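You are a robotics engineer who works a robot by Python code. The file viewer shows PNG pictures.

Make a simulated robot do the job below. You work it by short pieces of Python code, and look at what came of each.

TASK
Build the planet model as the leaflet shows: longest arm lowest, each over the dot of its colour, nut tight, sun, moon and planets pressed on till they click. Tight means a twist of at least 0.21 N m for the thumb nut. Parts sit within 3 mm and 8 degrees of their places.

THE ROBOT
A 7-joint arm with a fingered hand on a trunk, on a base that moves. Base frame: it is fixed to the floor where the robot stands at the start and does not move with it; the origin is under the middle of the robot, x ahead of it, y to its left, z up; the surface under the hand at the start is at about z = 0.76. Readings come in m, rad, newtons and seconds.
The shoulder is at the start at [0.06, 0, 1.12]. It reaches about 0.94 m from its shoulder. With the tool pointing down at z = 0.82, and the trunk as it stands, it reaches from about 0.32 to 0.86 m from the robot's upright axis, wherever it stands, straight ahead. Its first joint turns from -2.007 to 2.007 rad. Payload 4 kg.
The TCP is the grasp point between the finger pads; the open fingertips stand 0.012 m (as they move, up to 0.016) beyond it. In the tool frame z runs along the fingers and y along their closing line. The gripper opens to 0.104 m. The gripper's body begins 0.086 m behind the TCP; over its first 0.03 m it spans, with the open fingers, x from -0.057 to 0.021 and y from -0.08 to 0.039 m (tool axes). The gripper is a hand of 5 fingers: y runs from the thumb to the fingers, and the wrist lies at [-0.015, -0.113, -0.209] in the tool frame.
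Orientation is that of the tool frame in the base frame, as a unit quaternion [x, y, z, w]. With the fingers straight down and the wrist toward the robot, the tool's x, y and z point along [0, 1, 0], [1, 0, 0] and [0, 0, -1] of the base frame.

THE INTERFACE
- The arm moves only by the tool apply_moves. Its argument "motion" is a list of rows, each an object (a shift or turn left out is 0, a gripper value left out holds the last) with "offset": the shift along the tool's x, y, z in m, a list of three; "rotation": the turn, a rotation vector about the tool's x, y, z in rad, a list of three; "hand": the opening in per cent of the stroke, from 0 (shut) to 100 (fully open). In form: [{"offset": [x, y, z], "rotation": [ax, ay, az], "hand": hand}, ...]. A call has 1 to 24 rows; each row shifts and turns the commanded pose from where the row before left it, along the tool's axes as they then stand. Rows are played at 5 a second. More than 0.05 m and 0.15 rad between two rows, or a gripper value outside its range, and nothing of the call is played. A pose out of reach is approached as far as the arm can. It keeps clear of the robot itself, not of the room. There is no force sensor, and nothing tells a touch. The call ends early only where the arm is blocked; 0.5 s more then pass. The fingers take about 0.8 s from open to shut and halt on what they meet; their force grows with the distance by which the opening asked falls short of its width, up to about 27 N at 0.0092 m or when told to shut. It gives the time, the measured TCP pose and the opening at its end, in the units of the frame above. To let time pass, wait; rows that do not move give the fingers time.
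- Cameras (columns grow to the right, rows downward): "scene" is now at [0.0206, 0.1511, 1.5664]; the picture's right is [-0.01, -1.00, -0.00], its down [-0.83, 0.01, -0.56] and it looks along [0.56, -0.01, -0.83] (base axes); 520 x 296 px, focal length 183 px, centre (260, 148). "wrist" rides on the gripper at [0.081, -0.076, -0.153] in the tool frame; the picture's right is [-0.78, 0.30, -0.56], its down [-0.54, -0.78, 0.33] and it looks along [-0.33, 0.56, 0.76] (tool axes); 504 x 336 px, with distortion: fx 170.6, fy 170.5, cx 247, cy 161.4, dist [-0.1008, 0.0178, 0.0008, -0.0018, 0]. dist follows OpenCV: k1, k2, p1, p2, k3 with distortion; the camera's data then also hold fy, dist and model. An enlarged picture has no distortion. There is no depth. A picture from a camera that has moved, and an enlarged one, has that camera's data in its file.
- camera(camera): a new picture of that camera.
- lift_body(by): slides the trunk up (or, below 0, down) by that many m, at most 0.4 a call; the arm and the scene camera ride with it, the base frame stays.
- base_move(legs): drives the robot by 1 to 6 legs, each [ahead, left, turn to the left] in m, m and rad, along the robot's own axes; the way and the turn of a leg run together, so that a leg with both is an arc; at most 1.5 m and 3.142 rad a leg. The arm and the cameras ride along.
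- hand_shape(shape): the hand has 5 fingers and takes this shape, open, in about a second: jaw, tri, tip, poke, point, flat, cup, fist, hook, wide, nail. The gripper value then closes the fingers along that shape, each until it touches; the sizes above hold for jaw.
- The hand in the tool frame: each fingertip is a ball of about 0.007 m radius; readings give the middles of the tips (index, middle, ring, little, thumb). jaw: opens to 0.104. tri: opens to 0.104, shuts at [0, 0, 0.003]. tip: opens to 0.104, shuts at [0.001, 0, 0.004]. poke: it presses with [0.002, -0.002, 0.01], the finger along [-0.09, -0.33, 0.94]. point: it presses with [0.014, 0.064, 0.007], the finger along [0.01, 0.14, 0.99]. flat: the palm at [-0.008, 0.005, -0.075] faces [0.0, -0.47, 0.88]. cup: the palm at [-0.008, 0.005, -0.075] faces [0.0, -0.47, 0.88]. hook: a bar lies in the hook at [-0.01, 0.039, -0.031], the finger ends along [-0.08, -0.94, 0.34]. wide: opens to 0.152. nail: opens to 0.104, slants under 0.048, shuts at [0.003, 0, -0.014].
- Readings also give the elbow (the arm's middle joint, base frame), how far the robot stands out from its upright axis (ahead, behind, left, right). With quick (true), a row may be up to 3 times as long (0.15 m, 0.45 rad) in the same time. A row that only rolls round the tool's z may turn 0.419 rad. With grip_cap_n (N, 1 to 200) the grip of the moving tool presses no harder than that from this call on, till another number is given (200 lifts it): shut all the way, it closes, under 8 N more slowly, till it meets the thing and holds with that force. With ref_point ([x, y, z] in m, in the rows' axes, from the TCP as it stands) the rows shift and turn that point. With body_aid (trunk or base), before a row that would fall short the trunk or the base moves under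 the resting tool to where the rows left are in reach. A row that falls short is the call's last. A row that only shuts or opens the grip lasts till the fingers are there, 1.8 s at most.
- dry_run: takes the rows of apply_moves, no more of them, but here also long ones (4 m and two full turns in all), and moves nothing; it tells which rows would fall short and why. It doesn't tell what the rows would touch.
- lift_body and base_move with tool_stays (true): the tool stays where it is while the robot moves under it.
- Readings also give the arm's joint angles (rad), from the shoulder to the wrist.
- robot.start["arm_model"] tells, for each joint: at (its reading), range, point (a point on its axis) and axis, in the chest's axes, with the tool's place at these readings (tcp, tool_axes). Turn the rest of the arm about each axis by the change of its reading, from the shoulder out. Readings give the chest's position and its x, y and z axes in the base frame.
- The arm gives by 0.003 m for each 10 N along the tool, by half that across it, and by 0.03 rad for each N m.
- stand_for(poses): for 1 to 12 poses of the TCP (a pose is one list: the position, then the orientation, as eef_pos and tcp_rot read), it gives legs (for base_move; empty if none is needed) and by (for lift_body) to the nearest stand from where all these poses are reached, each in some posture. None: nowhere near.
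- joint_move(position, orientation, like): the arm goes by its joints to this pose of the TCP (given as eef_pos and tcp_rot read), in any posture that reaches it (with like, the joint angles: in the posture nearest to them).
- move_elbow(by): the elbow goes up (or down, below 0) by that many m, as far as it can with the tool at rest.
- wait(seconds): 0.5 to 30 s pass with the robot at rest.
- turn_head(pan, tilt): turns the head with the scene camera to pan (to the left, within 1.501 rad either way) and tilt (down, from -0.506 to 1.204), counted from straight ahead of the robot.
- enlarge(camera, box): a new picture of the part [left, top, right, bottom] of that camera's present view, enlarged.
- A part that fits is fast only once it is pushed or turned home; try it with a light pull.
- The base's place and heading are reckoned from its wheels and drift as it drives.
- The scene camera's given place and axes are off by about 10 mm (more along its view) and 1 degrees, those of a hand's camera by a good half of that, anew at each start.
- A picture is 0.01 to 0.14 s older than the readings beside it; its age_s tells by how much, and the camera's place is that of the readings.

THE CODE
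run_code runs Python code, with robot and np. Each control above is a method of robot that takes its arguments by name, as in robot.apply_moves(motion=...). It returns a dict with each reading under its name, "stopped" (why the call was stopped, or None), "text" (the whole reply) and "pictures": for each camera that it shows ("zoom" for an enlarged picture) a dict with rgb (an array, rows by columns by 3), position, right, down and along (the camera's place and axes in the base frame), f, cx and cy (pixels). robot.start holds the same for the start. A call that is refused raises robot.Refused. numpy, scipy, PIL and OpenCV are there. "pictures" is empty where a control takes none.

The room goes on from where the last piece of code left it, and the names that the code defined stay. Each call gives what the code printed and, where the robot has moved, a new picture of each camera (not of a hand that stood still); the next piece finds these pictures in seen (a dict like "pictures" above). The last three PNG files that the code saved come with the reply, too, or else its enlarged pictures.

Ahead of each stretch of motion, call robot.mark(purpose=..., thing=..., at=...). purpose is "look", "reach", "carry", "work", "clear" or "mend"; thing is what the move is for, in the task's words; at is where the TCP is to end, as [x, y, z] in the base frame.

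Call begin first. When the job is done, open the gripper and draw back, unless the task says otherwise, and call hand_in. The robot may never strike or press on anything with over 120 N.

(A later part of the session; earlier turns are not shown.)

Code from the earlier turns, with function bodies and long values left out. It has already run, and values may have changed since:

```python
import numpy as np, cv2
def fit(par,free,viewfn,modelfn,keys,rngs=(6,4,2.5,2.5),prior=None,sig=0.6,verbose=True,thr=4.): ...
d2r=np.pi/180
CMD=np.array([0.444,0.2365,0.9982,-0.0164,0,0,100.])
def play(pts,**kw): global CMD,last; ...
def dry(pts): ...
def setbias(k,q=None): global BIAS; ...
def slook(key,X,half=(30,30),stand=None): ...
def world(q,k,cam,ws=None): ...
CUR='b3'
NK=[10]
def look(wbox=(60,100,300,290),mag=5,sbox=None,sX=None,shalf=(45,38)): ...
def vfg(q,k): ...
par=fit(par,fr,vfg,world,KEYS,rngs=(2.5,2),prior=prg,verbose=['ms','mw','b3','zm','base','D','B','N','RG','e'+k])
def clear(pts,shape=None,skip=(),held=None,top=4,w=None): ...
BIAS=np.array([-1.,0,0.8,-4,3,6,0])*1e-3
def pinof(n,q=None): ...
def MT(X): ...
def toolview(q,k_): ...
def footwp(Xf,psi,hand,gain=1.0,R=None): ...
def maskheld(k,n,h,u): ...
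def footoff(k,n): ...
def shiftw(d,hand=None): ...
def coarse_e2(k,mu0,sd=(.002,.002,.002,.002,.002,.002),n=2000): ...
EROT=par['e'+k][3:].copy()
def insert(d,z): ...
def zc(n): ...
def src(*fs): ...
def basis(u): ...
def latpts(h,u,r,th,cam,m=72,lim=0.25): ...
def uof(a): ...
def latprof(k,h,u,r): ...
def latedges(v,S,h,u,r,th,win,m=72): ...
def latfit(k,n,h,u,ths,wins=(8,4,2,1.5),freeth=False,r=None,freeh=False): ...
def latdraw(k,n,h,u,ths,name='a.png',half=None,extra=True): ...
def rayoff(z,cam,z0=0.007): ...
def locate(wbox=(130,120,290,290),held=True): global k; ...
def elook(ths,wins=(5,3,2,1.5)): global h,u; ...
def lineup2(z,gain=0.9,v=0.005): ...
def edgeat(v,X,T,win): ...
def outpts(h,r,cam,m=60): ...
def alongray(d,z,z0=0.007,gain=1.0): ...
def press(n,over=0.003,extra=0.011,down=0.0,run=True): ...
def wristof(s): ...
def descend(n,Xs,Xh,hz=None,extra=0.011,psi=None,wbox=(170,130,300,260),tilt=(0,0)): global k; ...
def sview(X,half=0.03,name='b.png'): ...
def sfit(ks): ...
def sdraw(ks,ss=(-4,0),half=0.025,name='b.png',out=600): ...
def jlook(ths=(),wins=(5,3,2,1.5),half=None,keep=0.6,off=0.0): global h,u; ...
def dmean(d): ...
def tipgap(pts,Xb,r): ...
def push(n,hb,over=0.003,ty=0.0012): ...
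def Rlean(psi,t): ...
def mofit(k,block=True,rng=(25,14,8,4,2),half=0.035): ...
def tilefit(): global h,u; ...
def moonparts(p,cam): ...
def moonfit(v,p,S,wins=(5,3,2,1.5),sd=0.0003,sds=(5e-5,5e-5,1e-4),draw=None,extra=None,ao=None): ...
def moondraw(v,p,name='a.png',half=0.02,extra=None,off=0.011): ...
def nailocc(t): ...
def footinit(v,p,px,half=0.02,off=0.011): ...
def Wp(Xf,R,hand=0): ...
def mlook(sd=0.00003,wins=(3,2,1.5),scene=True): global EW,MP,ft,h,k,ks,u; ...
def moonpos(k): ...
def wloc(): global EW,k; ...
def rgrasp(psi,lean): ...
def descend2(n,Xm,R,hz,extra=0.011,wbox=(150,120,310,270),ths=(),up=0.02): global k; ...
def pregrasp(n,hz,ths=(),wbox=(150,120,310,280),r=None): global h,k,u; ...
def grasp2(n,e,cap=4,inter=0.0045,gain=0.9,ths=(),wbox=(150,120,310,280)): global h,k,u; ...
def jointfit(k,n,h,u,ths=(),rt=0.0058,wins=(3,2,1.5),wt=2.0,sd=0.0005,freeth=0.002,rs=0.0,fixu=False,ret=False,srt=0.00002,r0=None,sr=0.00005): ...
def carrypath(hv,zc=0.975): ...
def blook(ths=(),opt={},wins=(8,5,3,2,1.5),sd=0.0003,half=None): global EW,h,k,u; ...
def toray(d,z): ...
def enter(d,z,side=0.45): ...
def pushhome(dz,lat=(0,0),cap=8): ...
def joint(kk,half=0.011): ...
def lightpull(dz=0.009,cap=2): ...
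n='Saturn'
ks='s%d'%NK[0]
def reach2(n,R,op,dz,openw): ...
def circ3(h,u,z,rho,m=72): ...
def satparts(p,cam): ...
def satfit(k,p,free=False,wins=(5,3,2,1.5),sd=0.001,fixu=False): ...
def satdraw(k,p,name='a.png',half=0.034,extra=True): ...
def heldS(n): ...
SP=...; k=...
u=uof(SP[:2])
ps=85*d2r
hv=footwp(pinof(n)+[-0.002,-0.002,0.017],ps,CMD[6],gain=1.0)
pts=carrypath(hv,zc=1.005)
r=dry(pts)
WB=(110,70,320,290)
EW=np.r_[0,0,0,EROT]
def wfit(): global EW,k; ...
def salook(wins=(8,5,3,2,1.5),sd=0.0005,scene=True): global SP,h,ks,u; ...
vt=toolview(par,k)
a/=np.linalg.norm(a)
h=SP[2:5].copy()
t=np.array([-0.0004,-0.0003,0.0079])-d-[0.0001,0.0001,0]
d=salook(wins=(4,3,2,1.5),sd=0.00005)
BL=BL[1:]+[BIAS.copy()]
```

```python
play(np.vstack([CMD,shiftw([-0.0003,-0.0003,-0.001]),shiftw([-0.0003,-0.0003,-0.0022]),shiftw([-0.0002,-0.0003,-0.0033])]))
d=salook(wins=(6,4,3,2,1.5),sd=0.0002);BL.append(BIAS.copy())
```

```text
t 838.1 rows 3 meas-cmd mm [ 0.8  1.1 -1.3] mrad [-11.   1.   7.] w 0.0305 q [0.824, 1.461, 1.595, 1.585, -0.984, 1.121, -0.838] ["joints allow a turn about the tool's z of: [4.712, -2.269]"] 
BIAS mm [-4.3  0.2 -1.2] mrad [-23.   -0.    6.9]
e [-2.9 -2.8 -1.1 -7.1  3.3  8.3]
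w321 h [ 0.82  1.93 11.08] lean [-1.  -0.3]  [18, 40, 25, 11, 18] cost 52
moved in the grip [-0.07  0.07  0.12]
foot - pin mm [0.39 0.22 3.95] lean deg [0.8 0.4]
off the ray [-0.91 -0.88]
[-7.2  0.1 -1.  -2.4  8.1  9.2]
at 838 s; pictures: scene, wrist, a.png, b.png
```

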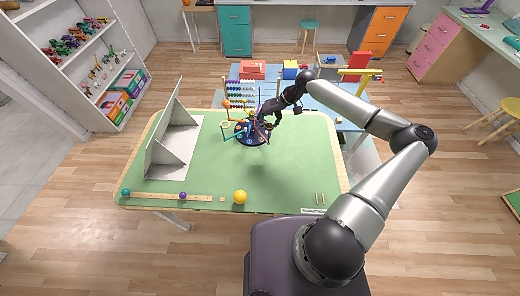

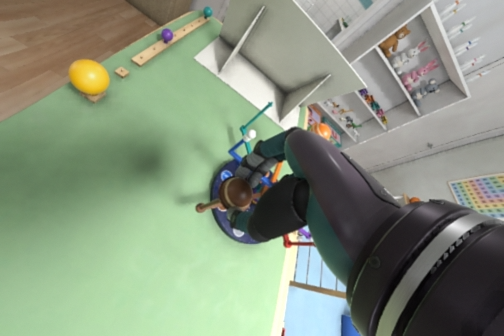

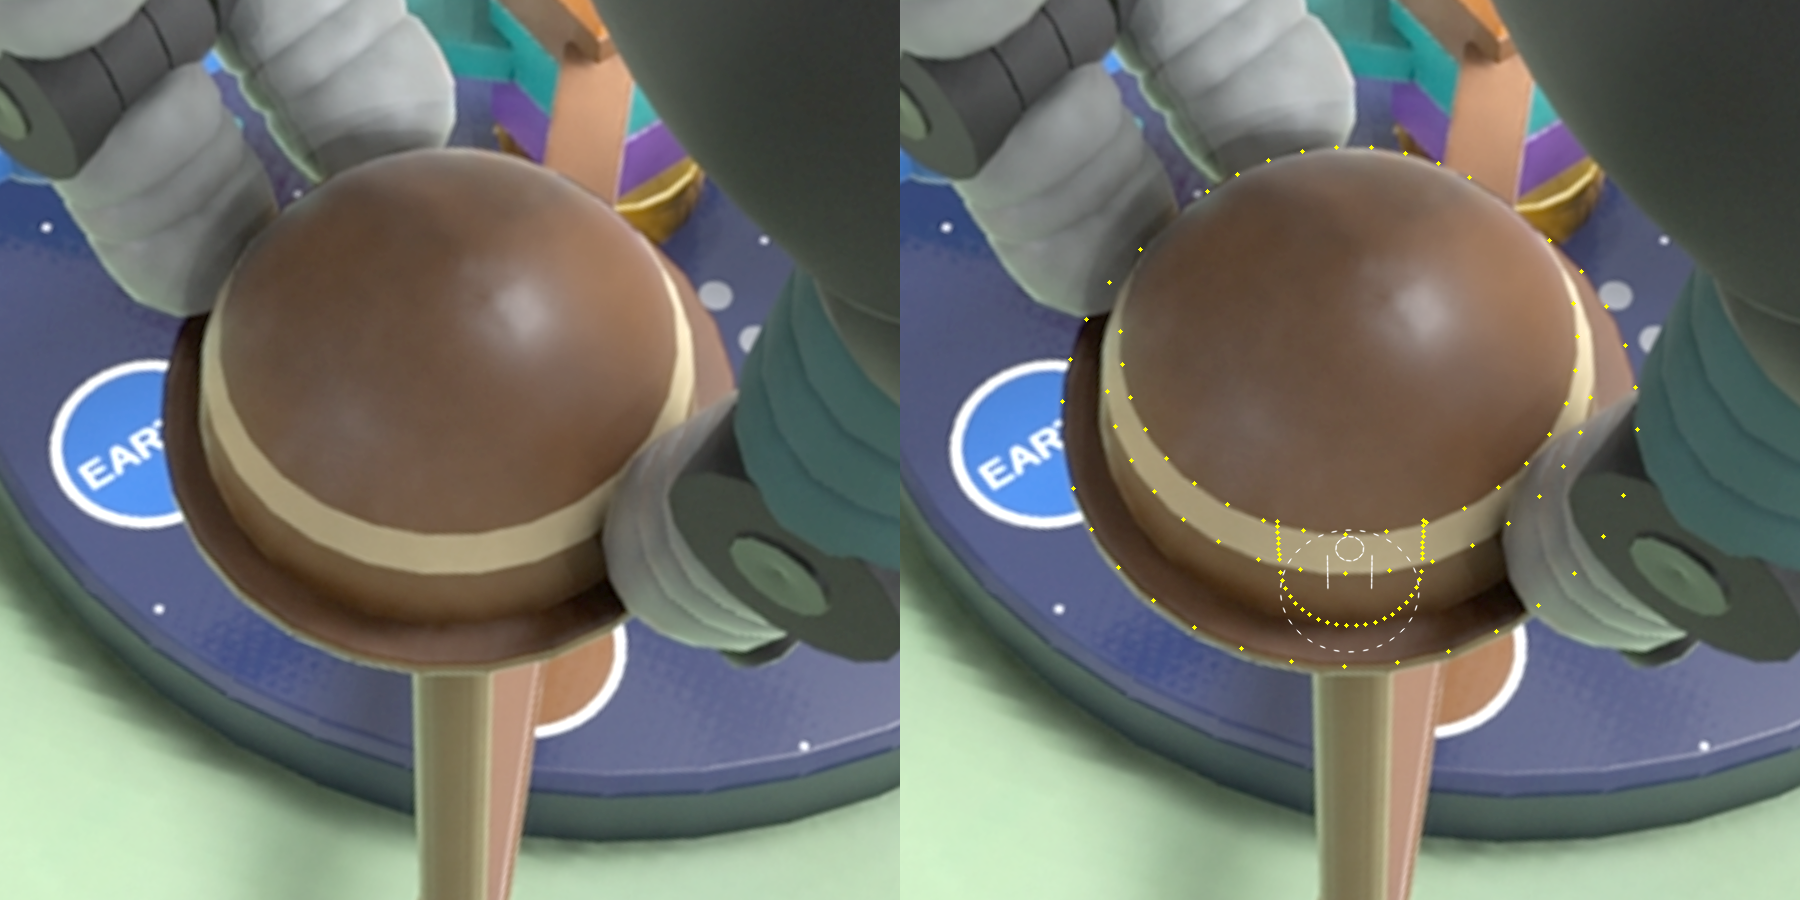

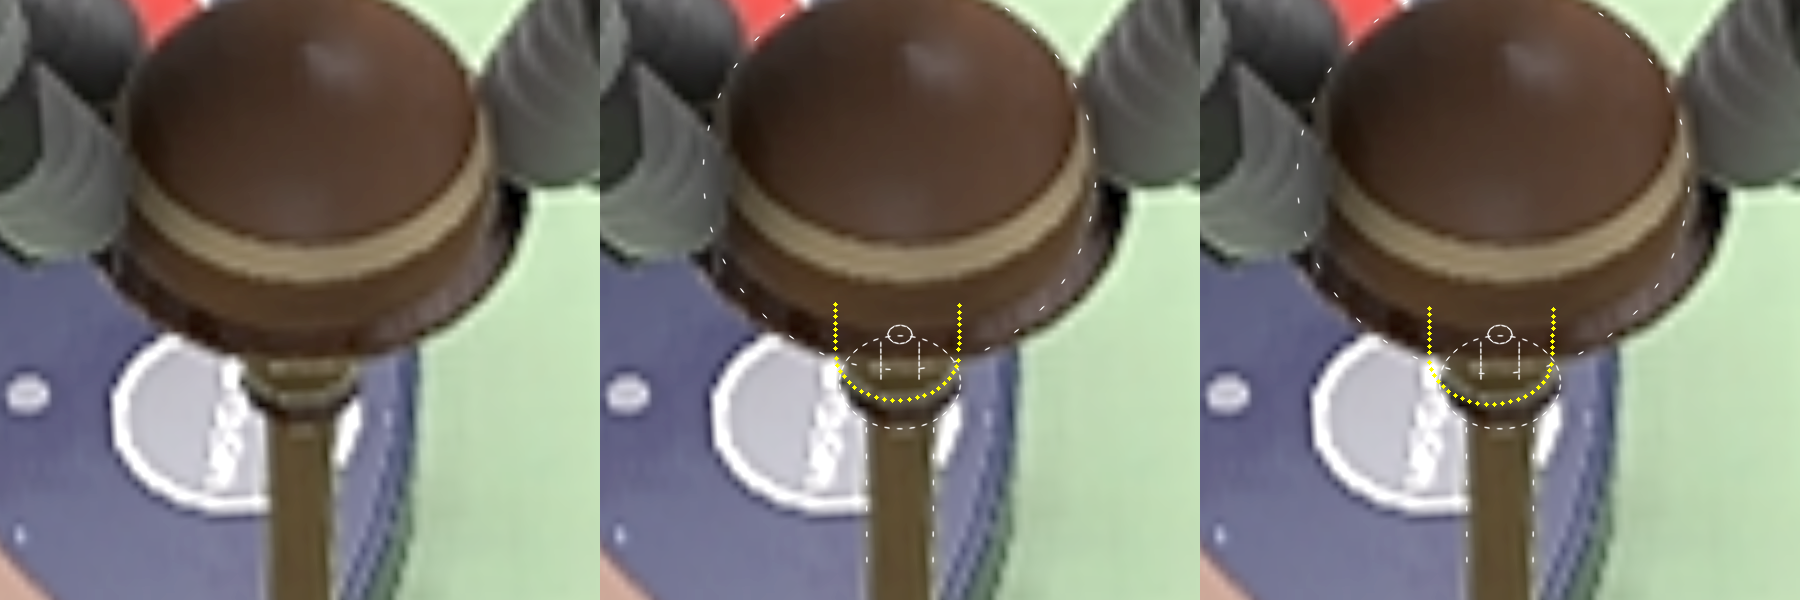

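```python
robot.mark(purpose='work',thing='Saturn',at=[float(x) for x in CMD[:3]-[0,0,0.008]])
ks0=ks;pushhome(0.0082,(-0.0002,-0.0001),cap=7)
d=salook(wins=(10,6,4,3,2,1.5),sd=0.002)
```

```text
t 839.2 rows 4 meas-cmd mm [ 1.3  1.4 -0.1] mrad [-13.   5.   4.] w 0.0301 q [0.826, 1.466, 1.587, 1.588, -0.988, 1.108, -0.841] ["joints allow a turn about the tool's z of: [4.712, -2.269]"] 
BIAS mm [-3.8  0.6  2.5] mrad [-23.6   1.1   5.4]
e [-2.  -3.9 -1.2 -7.2  0.6  9.5]
w323 h [ 0.59  1.97 10.68] lean [-0.2 -1.1]  [20, 39, 22, 8, 18] cost 50
moved in the grip [-0.23  0.04 -0.4 ]
foot - pin mm [ 0.63  0.25 -0.13] lean deg [-0.1 -0.2]
off the ray [-2.48 -2.41]
[-7.1 -0.1 -1.2 -2.7  8.   8.9]
at 839 s; pictures: scene, wrist, a.png, b.png
```

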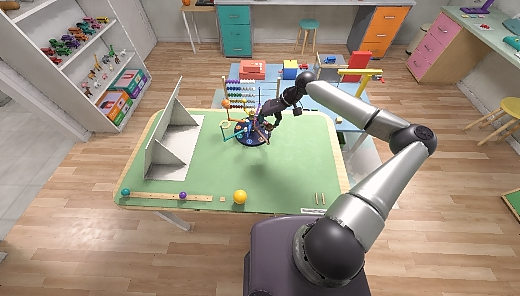

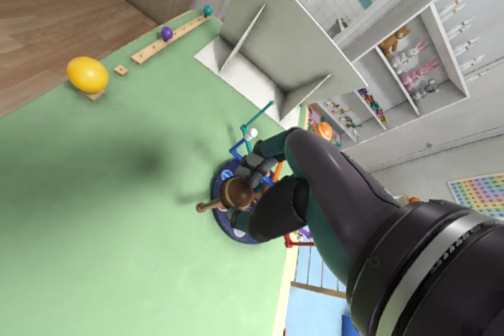

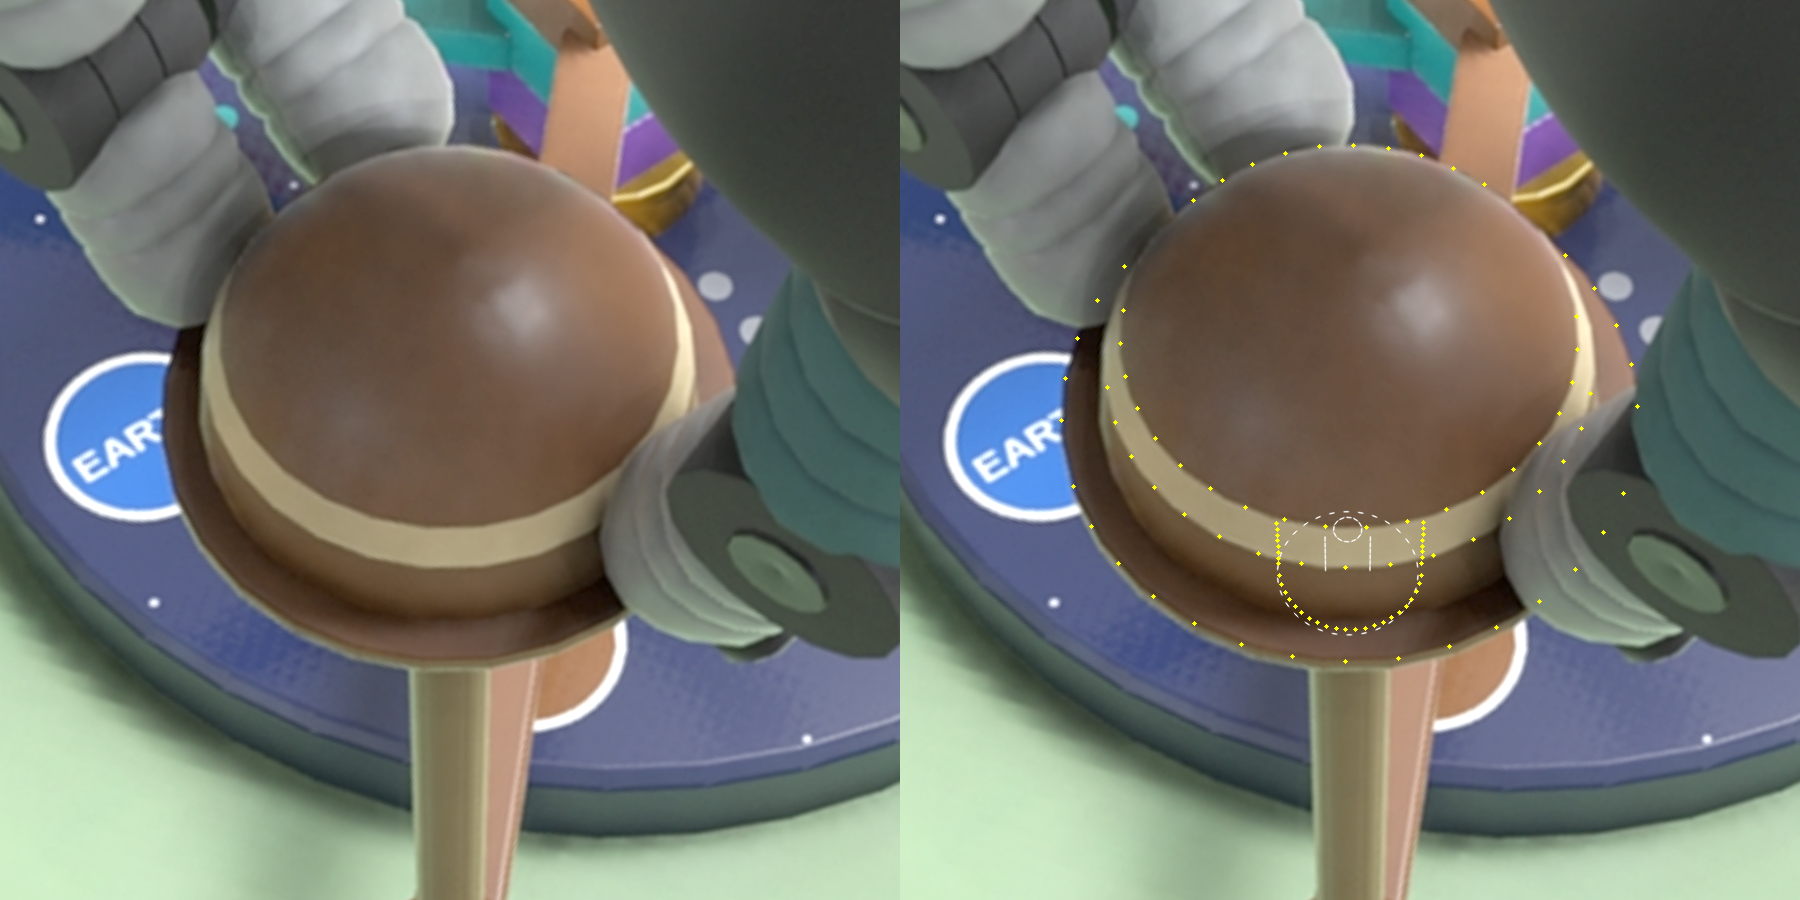

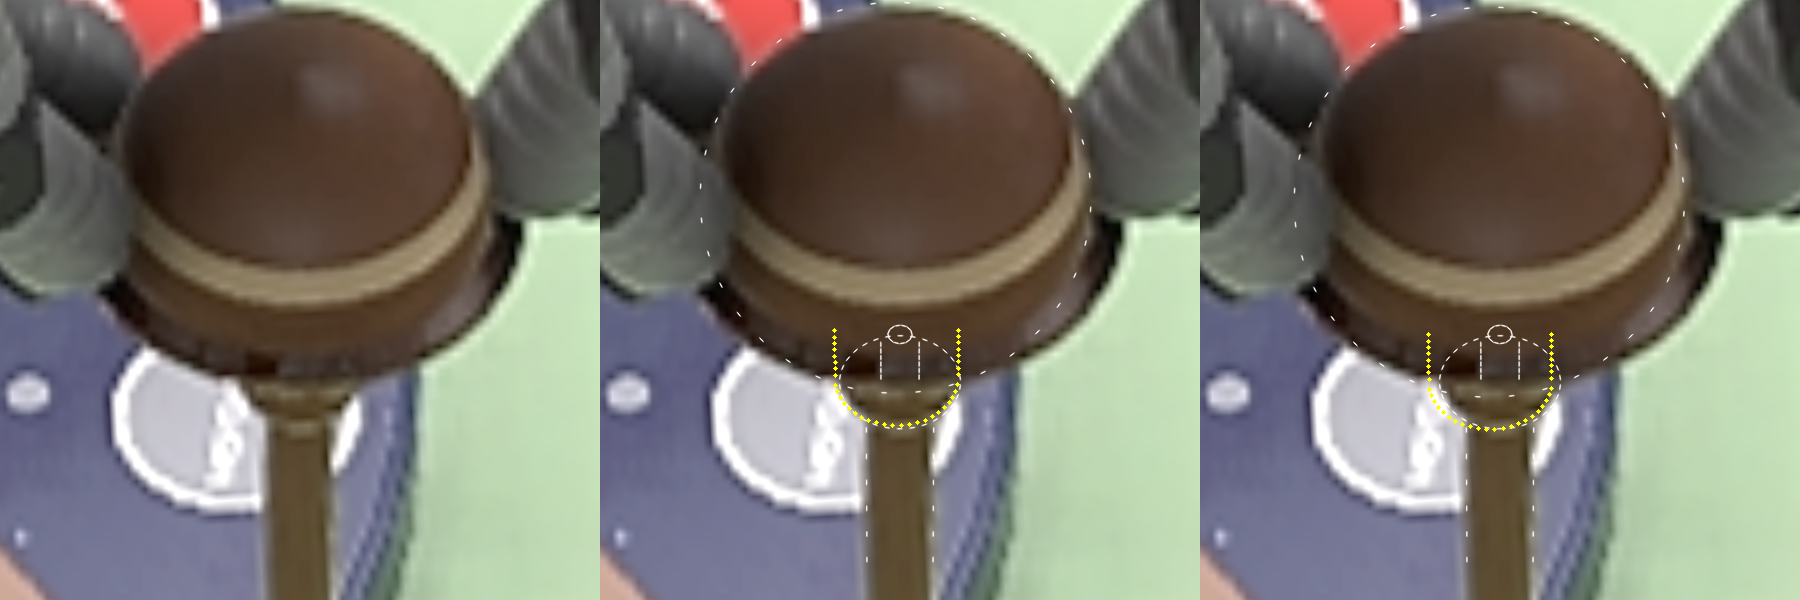

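```python
lightpull(0.0085,cap=3)
SP[4]+=0.003;h=SP[2:5].copy();d=salook(wins=(16,10,6,4,3,2,1.5),sd=0.003)
```

```text
t 840.6 rows 4 meas-cmd mm [-0.7  0.3 -1.9] mrad [-13.  -1.   5.] w 0.0307 q [0.829, 1.454, 1.593, 1.593, -0.979, 1.114, -0.836] ["joints allow a turn about the tool's z of: [4.712, -2.269]"] 
BIAS mm [-6.1  0.4 -0.5] mrad [-21.5  -1.    6.9]
e [-2.3 -4.4 -1.2 -8.2  0.1  6.6]
w325 h [ 0.68  1.97 11.64] lean [-5.3 -0.2]  [15, 41, 23, 14, 20] cost 42
moved in the grip [ 0.09 -0.   -2.03]
foot - pin mm [0.44 0.16 4.43] lean deg [5.1 0.1]
off the ray [-0.67 -0.77]
[-6.8 -0.2 -1.2 -2.6  7.7  8.4]
at 841 s; pictures: scene, wrist, a.png, b.png
```

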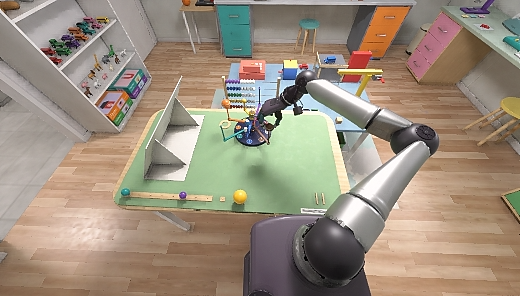

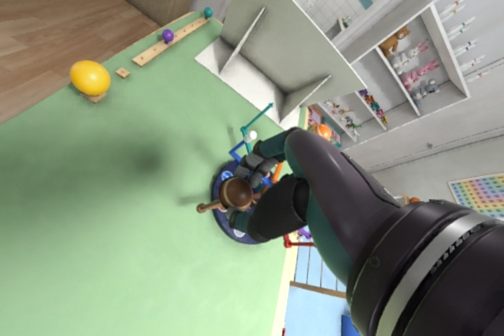

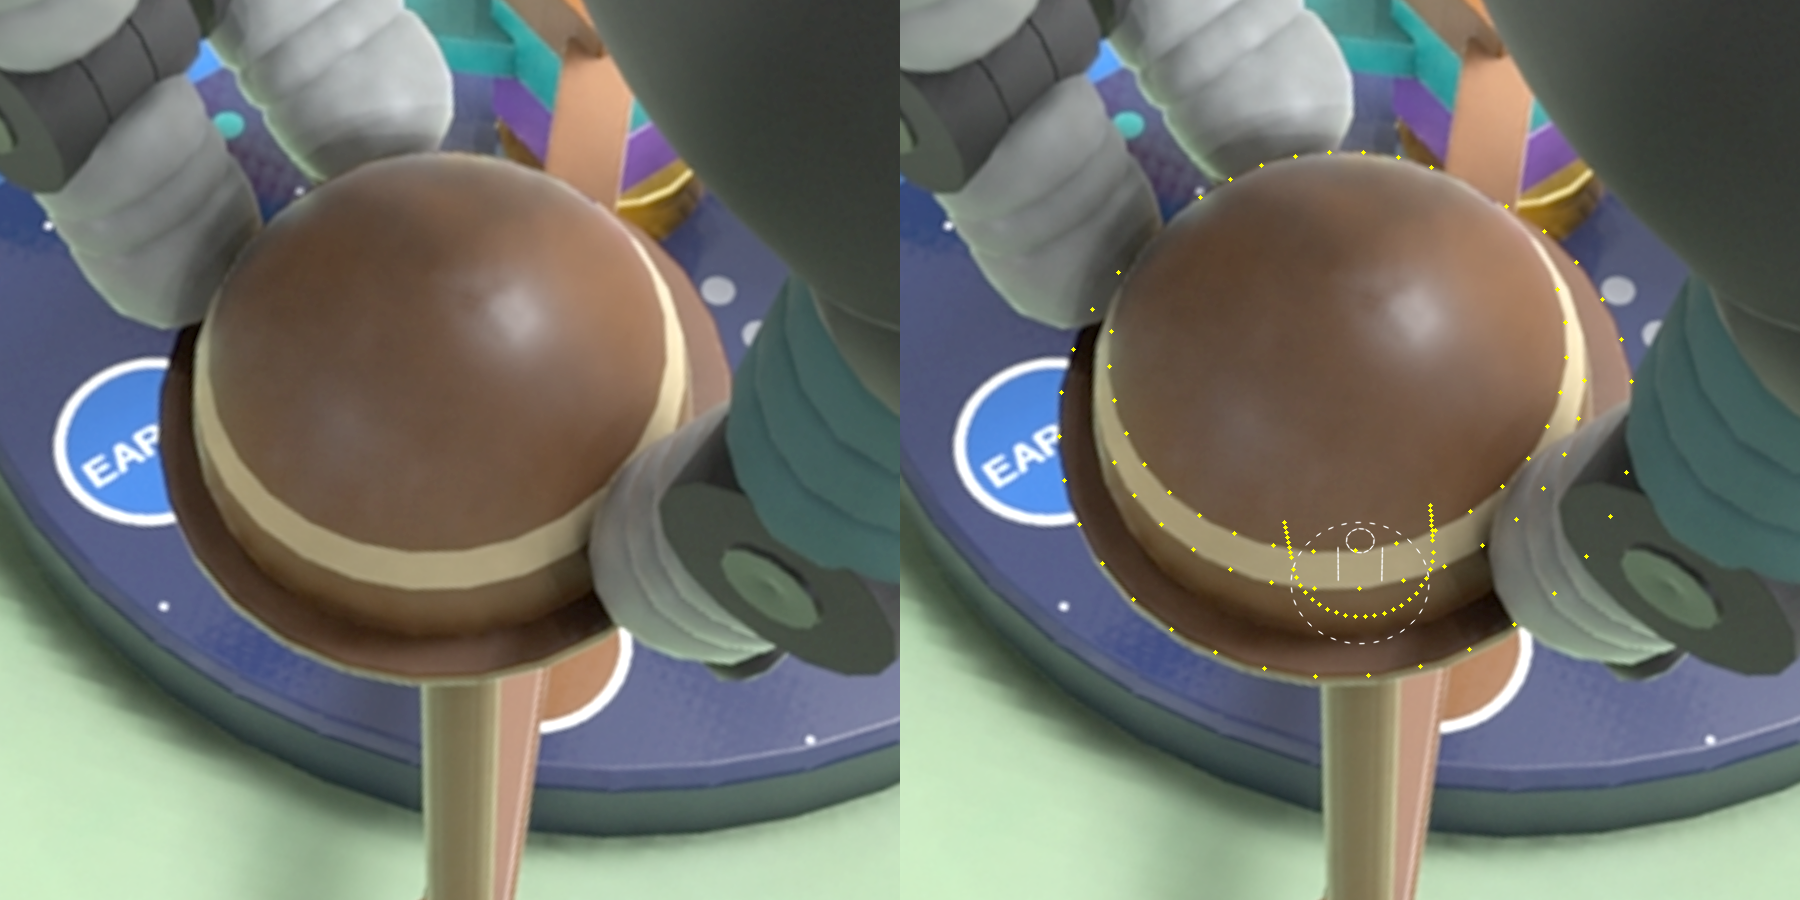

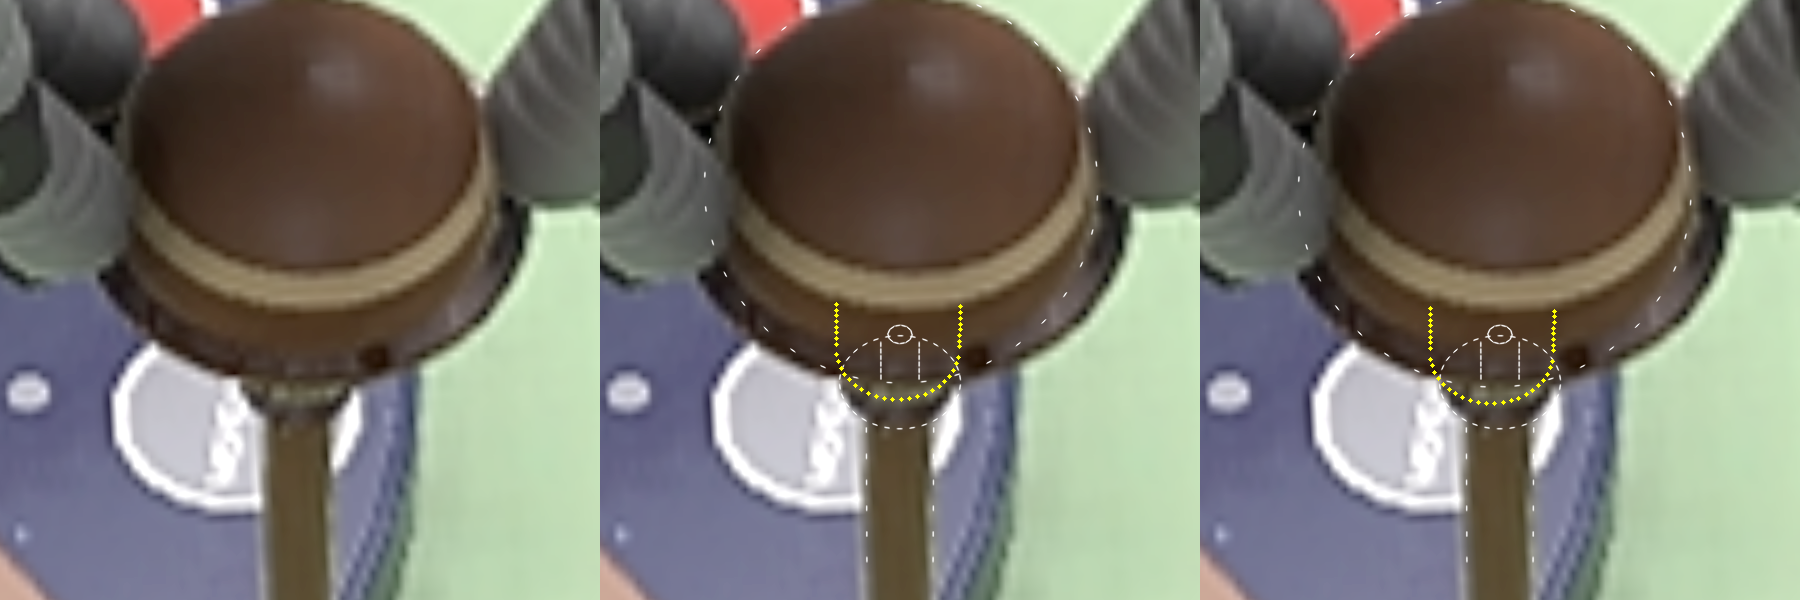

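```python
robot.mark(purpose='work',thing='Saturn',at=[float(x) for x in CMD[:3]+[0.001,0,0.006]])
play(np.vstack([CMD,shiftw([0.0013,-0.0001,0.0003]),shiftw([0.0012,-0.0001,0.003]),shiftw([0.0008,-0.0001,0.0062])]),grip_cap_n=4)
d=salook(wins=(10,6,4,3,2,1.5),sd=0.0003);BL.append(BIAS.copy())
```

```text
t 841.7 rows 3 meas-cmd mm [ 0.5 -0.4 -1.6] mrad [-13.  -1.   5.] w 0.0314 q [0.827, 1.445, 1.6, 1.581, -0.969, 1.126, -0.84] ["joints allow a turn about the tool's z of: [4.712, -2.269]"] 
BIAS mm [-4.8 -0.7 -0.7] mrad [-22.8   1.    6.2]
e [-2.8 -4.3 -2.6 -6.9  1.8  6.8]
w327 h [ 0.66  2.13 11.36] lean [-1.8  0.1]  [17, 40, 26, 13, 20] cost 45
moved in the grip [-0.02  0.16 -0.28]
foot - pin mm [ 1.1  -0.53 10.67] lean deg [1.7 0.8]
off the ray [2.6  0.78]
[-6.8  0.5 -1.  -2.   7.7  8.8]
at 842 s; pictures: scene, wrist, a.png, b.png
```

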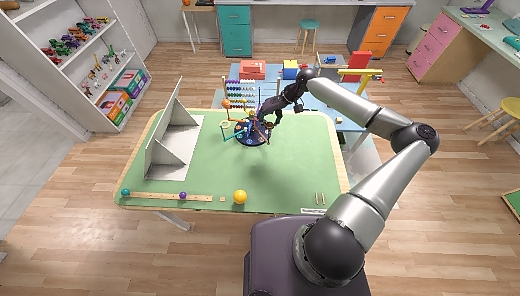

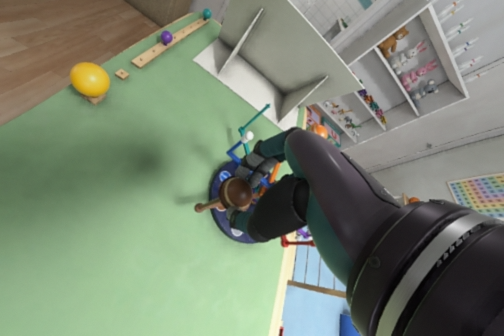

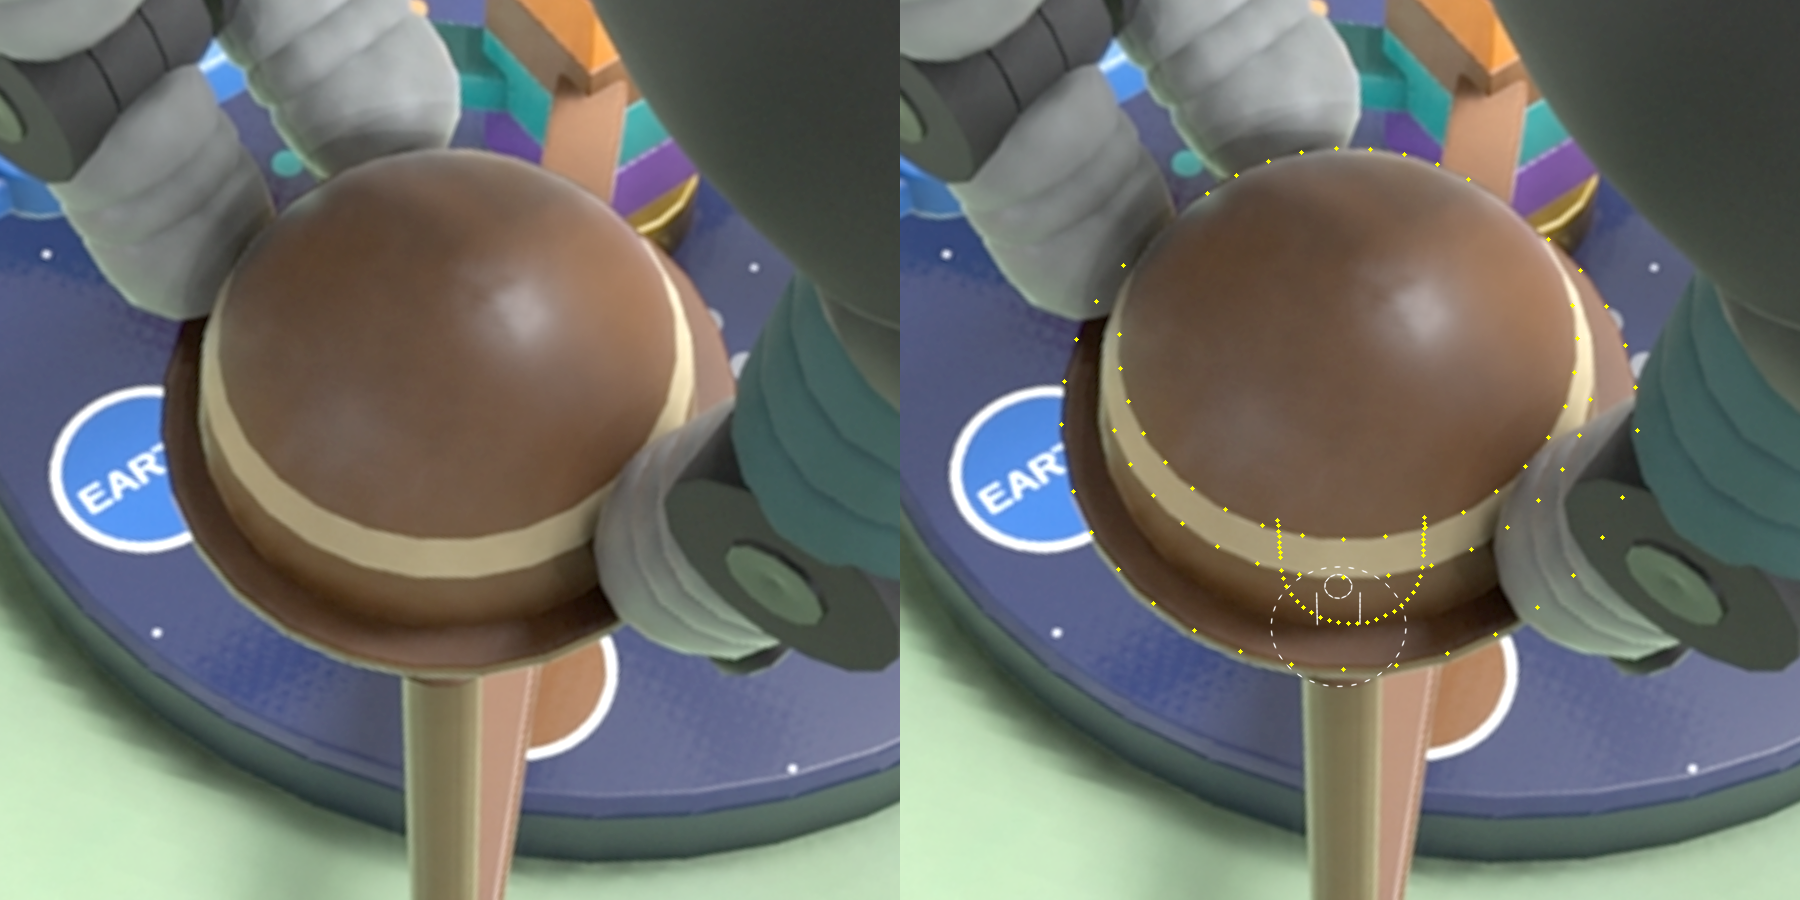

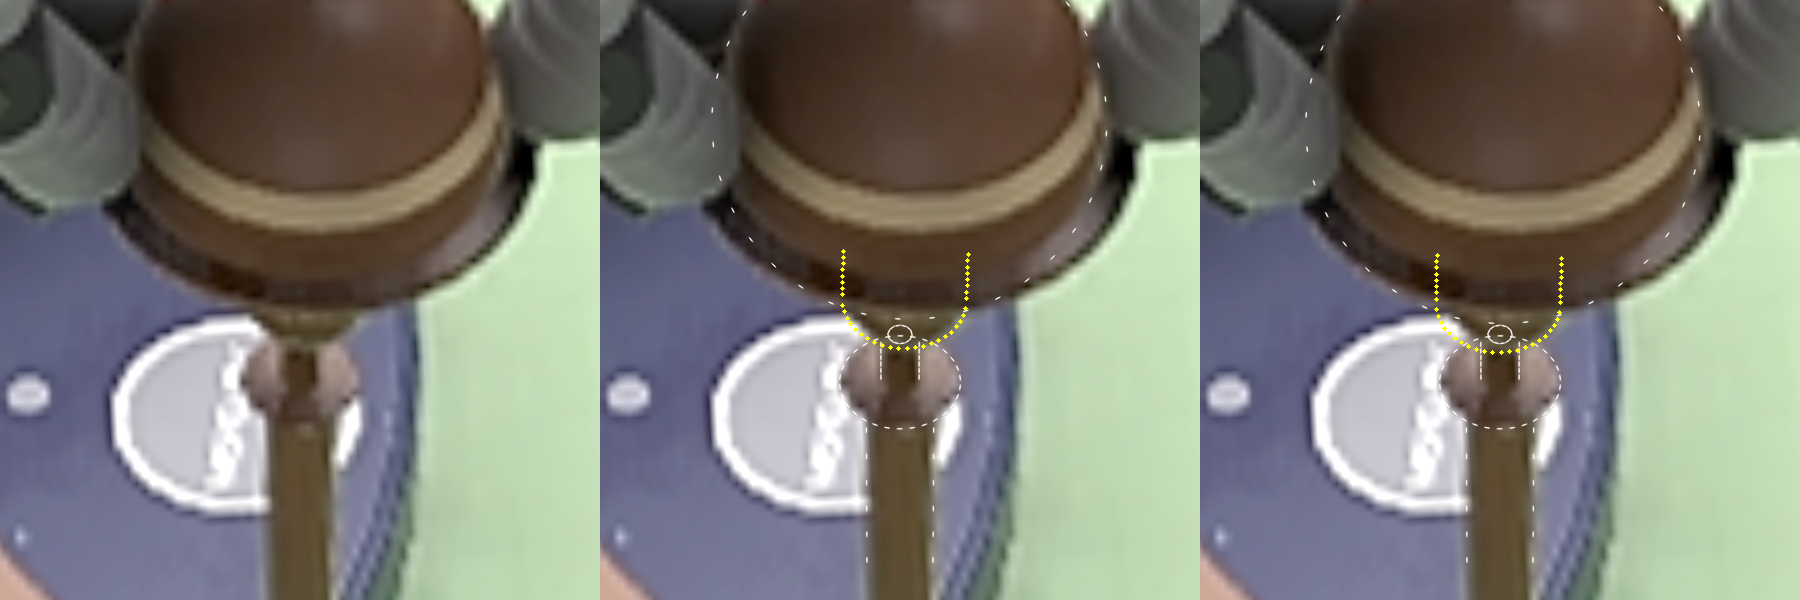

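```python
play(np.vstack([CMD,shiftw([-0.0008,0.0002,-0.0014]),shiftw([-0.001,0.00025,-0.0028])]))
d=salook(wins=(4,3,2,1.5),sd=0.0001,scene=False);BL.append(BIAS.copy())
```

```text
t 842.5 rows 2 meas-cmd mm [ 0.8 -0.2 -0.3] mrad [-13.  -1.   5.] w 0.0314 q [0.829, 1.447, 1.597, 1.587, -0.97, 1.122, -0.84] ["joints allow a turn about the tool's z of: [4.712, -2.269]"] 
BIAS mm [-4.9 -1.  -0.1] mrad [-22.4   0.5   6.4]
e [-3.1 -4.5 -1.3 -9.   3.7  9.1]
w329 h [ 0.17  2.01 11.25] lean [-1.5 -0.1]  [18, 40, 24, 12, 19] cost 49
moved in the grip [-0.49 -0.12 -0.12]
foot - pin mm [ 0.36 -0.81  8.6 ] lean deg [1.3 0.7]
off the ray [ 1.03 -0.23]
at 842 s; pictures: scene, wrist, a.png
```

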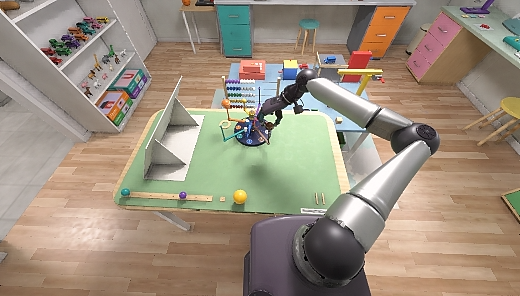

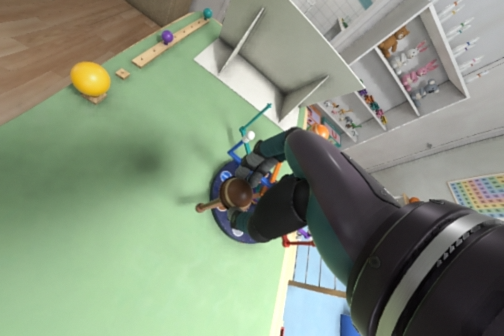

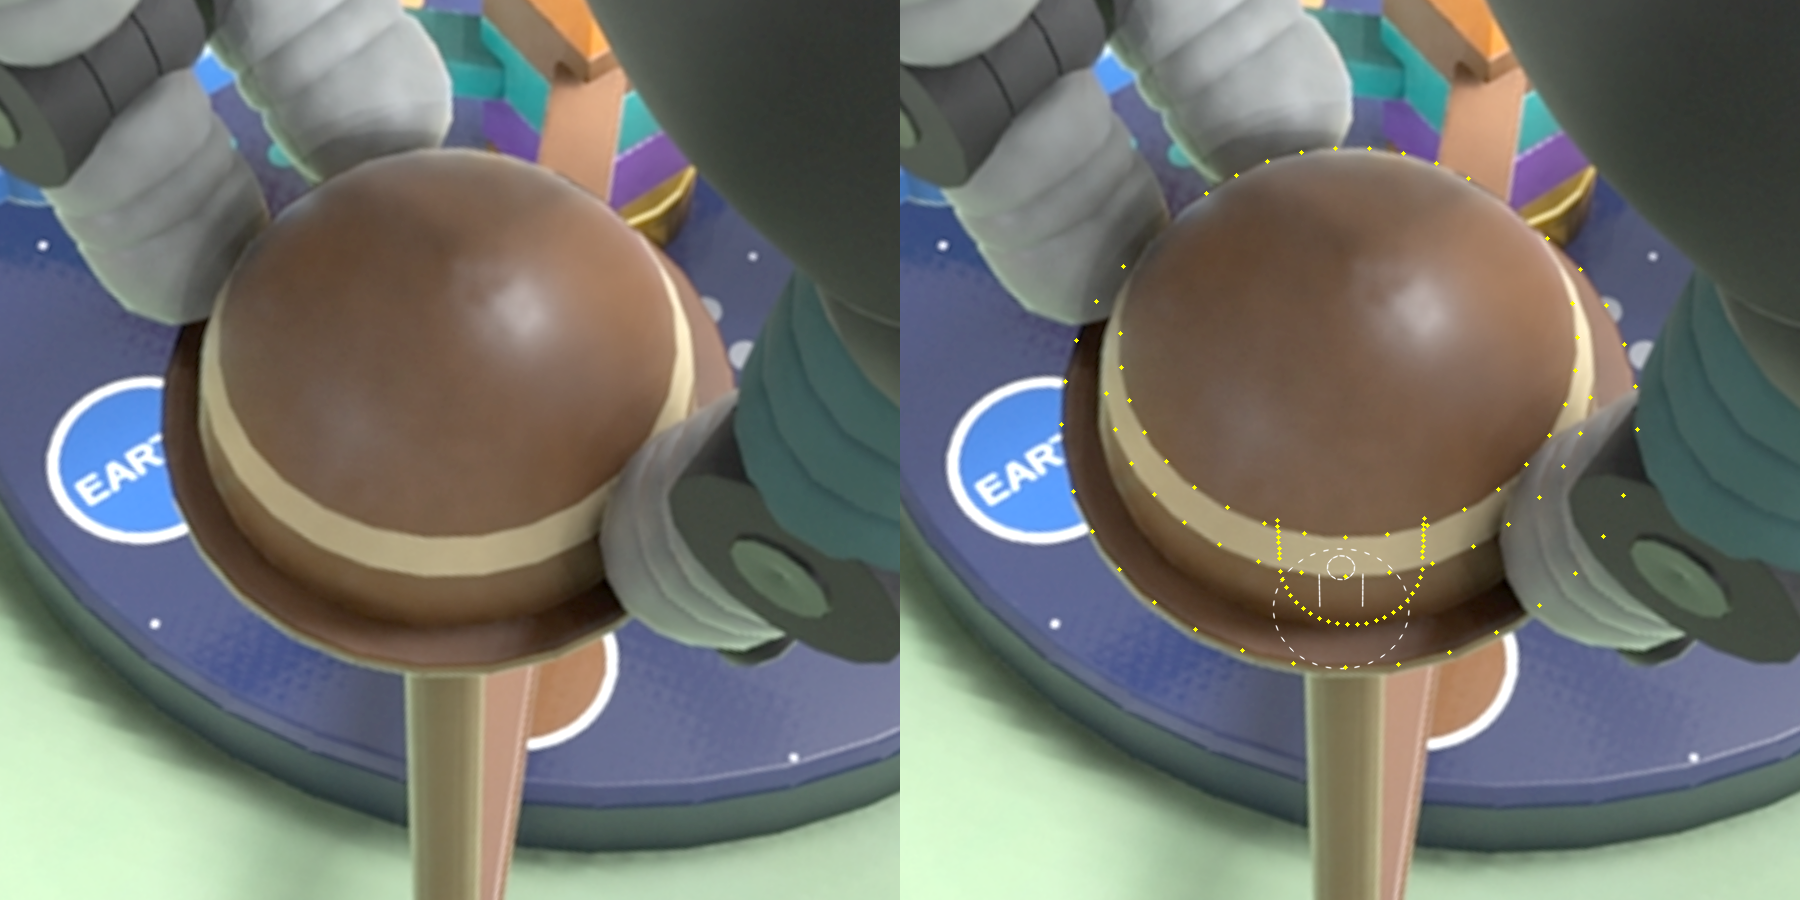

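```python
play(np.vstack([CMD,shiftw([-0.0001,0.0006,-0.0006]),shiftw([-0.0001,0.0006,-0.0017]),shiftw([-0.0001,0.0006,-0.003])]))
d=salook(wins=(6,4,3,2,1.5),sd=0.0002,scene=False);BL.append(BIAS.copy())
```

```text
t 843.2 rows 3 meas-cmd mm [-0.9 -0.7  0.2] mrad [-13.  -1.   5.] w 0.0314 q [0.827, 1.449, 1.593, 1.59, -0.972, 1.115, -0.836] ["joints allow a turn about the tool's z of: [4.712, -2.269]"] 
BIAS mm [-5.5  0.2  1.3] mrad [-22.2  -0.8   7. ]
e [-2.3 -4.7 -1.3 -9.7  1.9  8.1]
w330 h [ 0.14  2.04 11.28] lean [-1.5 -0. ]  [18, 40, 24, 12, 17] cost 45
moved in the grip [-0.03  0.03  0.03]
foot - pin mm [-0.39  0.96  6.95] lean deg [1.3 0.6]
off the ray [-0.41  0.94]
at 843 s; pictures: scene, wrist, a.png
```

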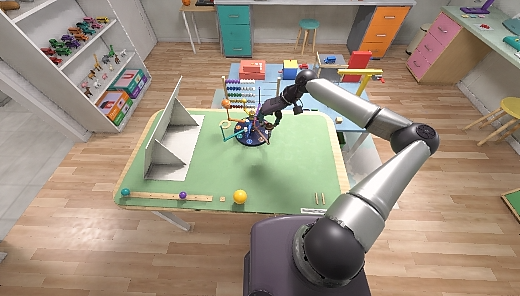

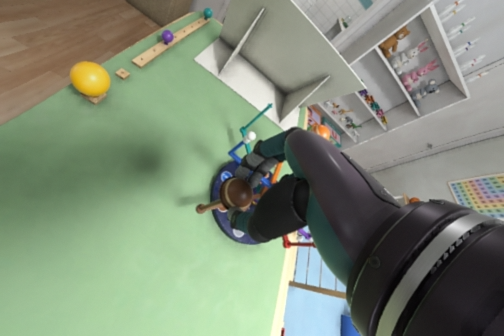

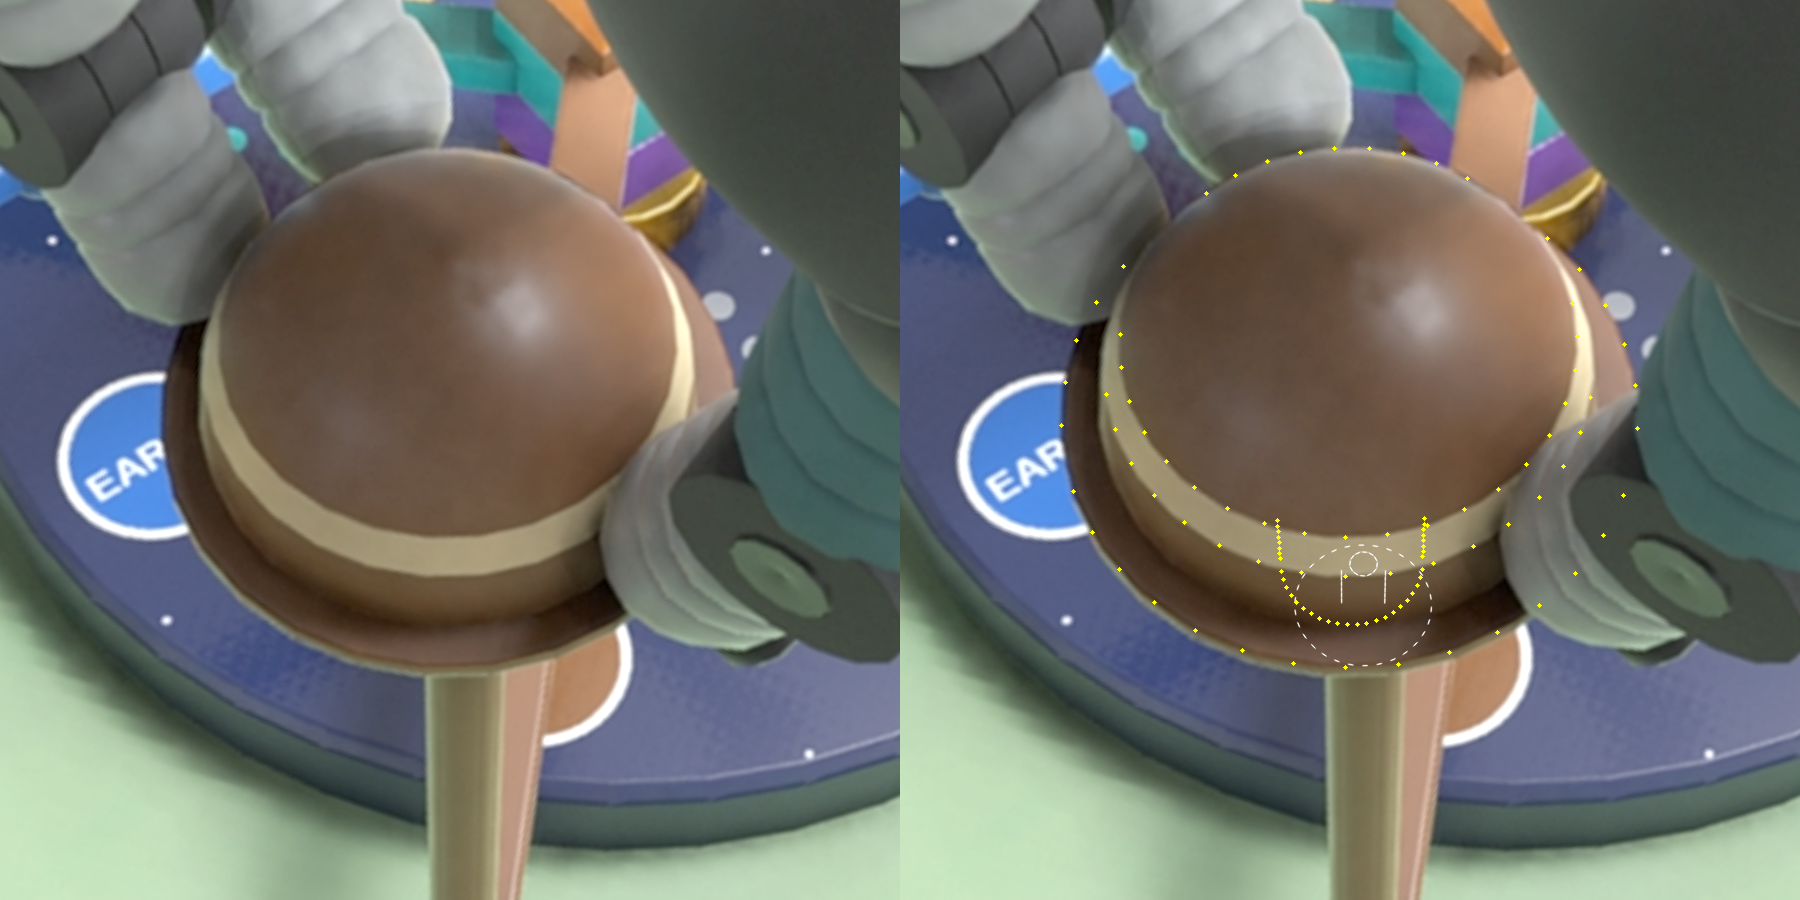

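```python
play(np.vstack([CMD,shiftw([0.0004,-0.0005,0.0]),shiftw([0.0004,-0.0005,-0.0004]),shiftw([0.0004,-0.0005,-0.001])]))
d=salook(wins=(6,4,3,2,1.5),sd=0.0002,scene=False);BL.append(BIAS.copy())
```

```text
t 844.0 rows 3 meas-cmd mm [-0.3 -0.1 -1. ] mrad [-13.  -1.   5.] w 0.0314 q [0.827, 1.45, 1.592, 1.587, -0.972, 1.115, -0.84] ["joints allow a turn about the tool's z of: [4.712, -2.269]"] 
BIAS mm [-5.  -0.3  1.1] mrad [-22.5  -0.1   7.2]
e [-2.6 -4.5 -2.1 -7.7  0.8  8.7]
w331 h [ 0.11  2.02 11.29] lean [-1.5  0. ]  [17, 40, 24, 11, 19] cost 43
moved in the grip [-0.03 -0.02  0.01]
foot - pin mm [ 0.51 -0.01  5.75] lean deg [1.2 0.7]
off the ray [-0.02 -0.46]
at 844 s; pictures: scene, wrist, a.png
```

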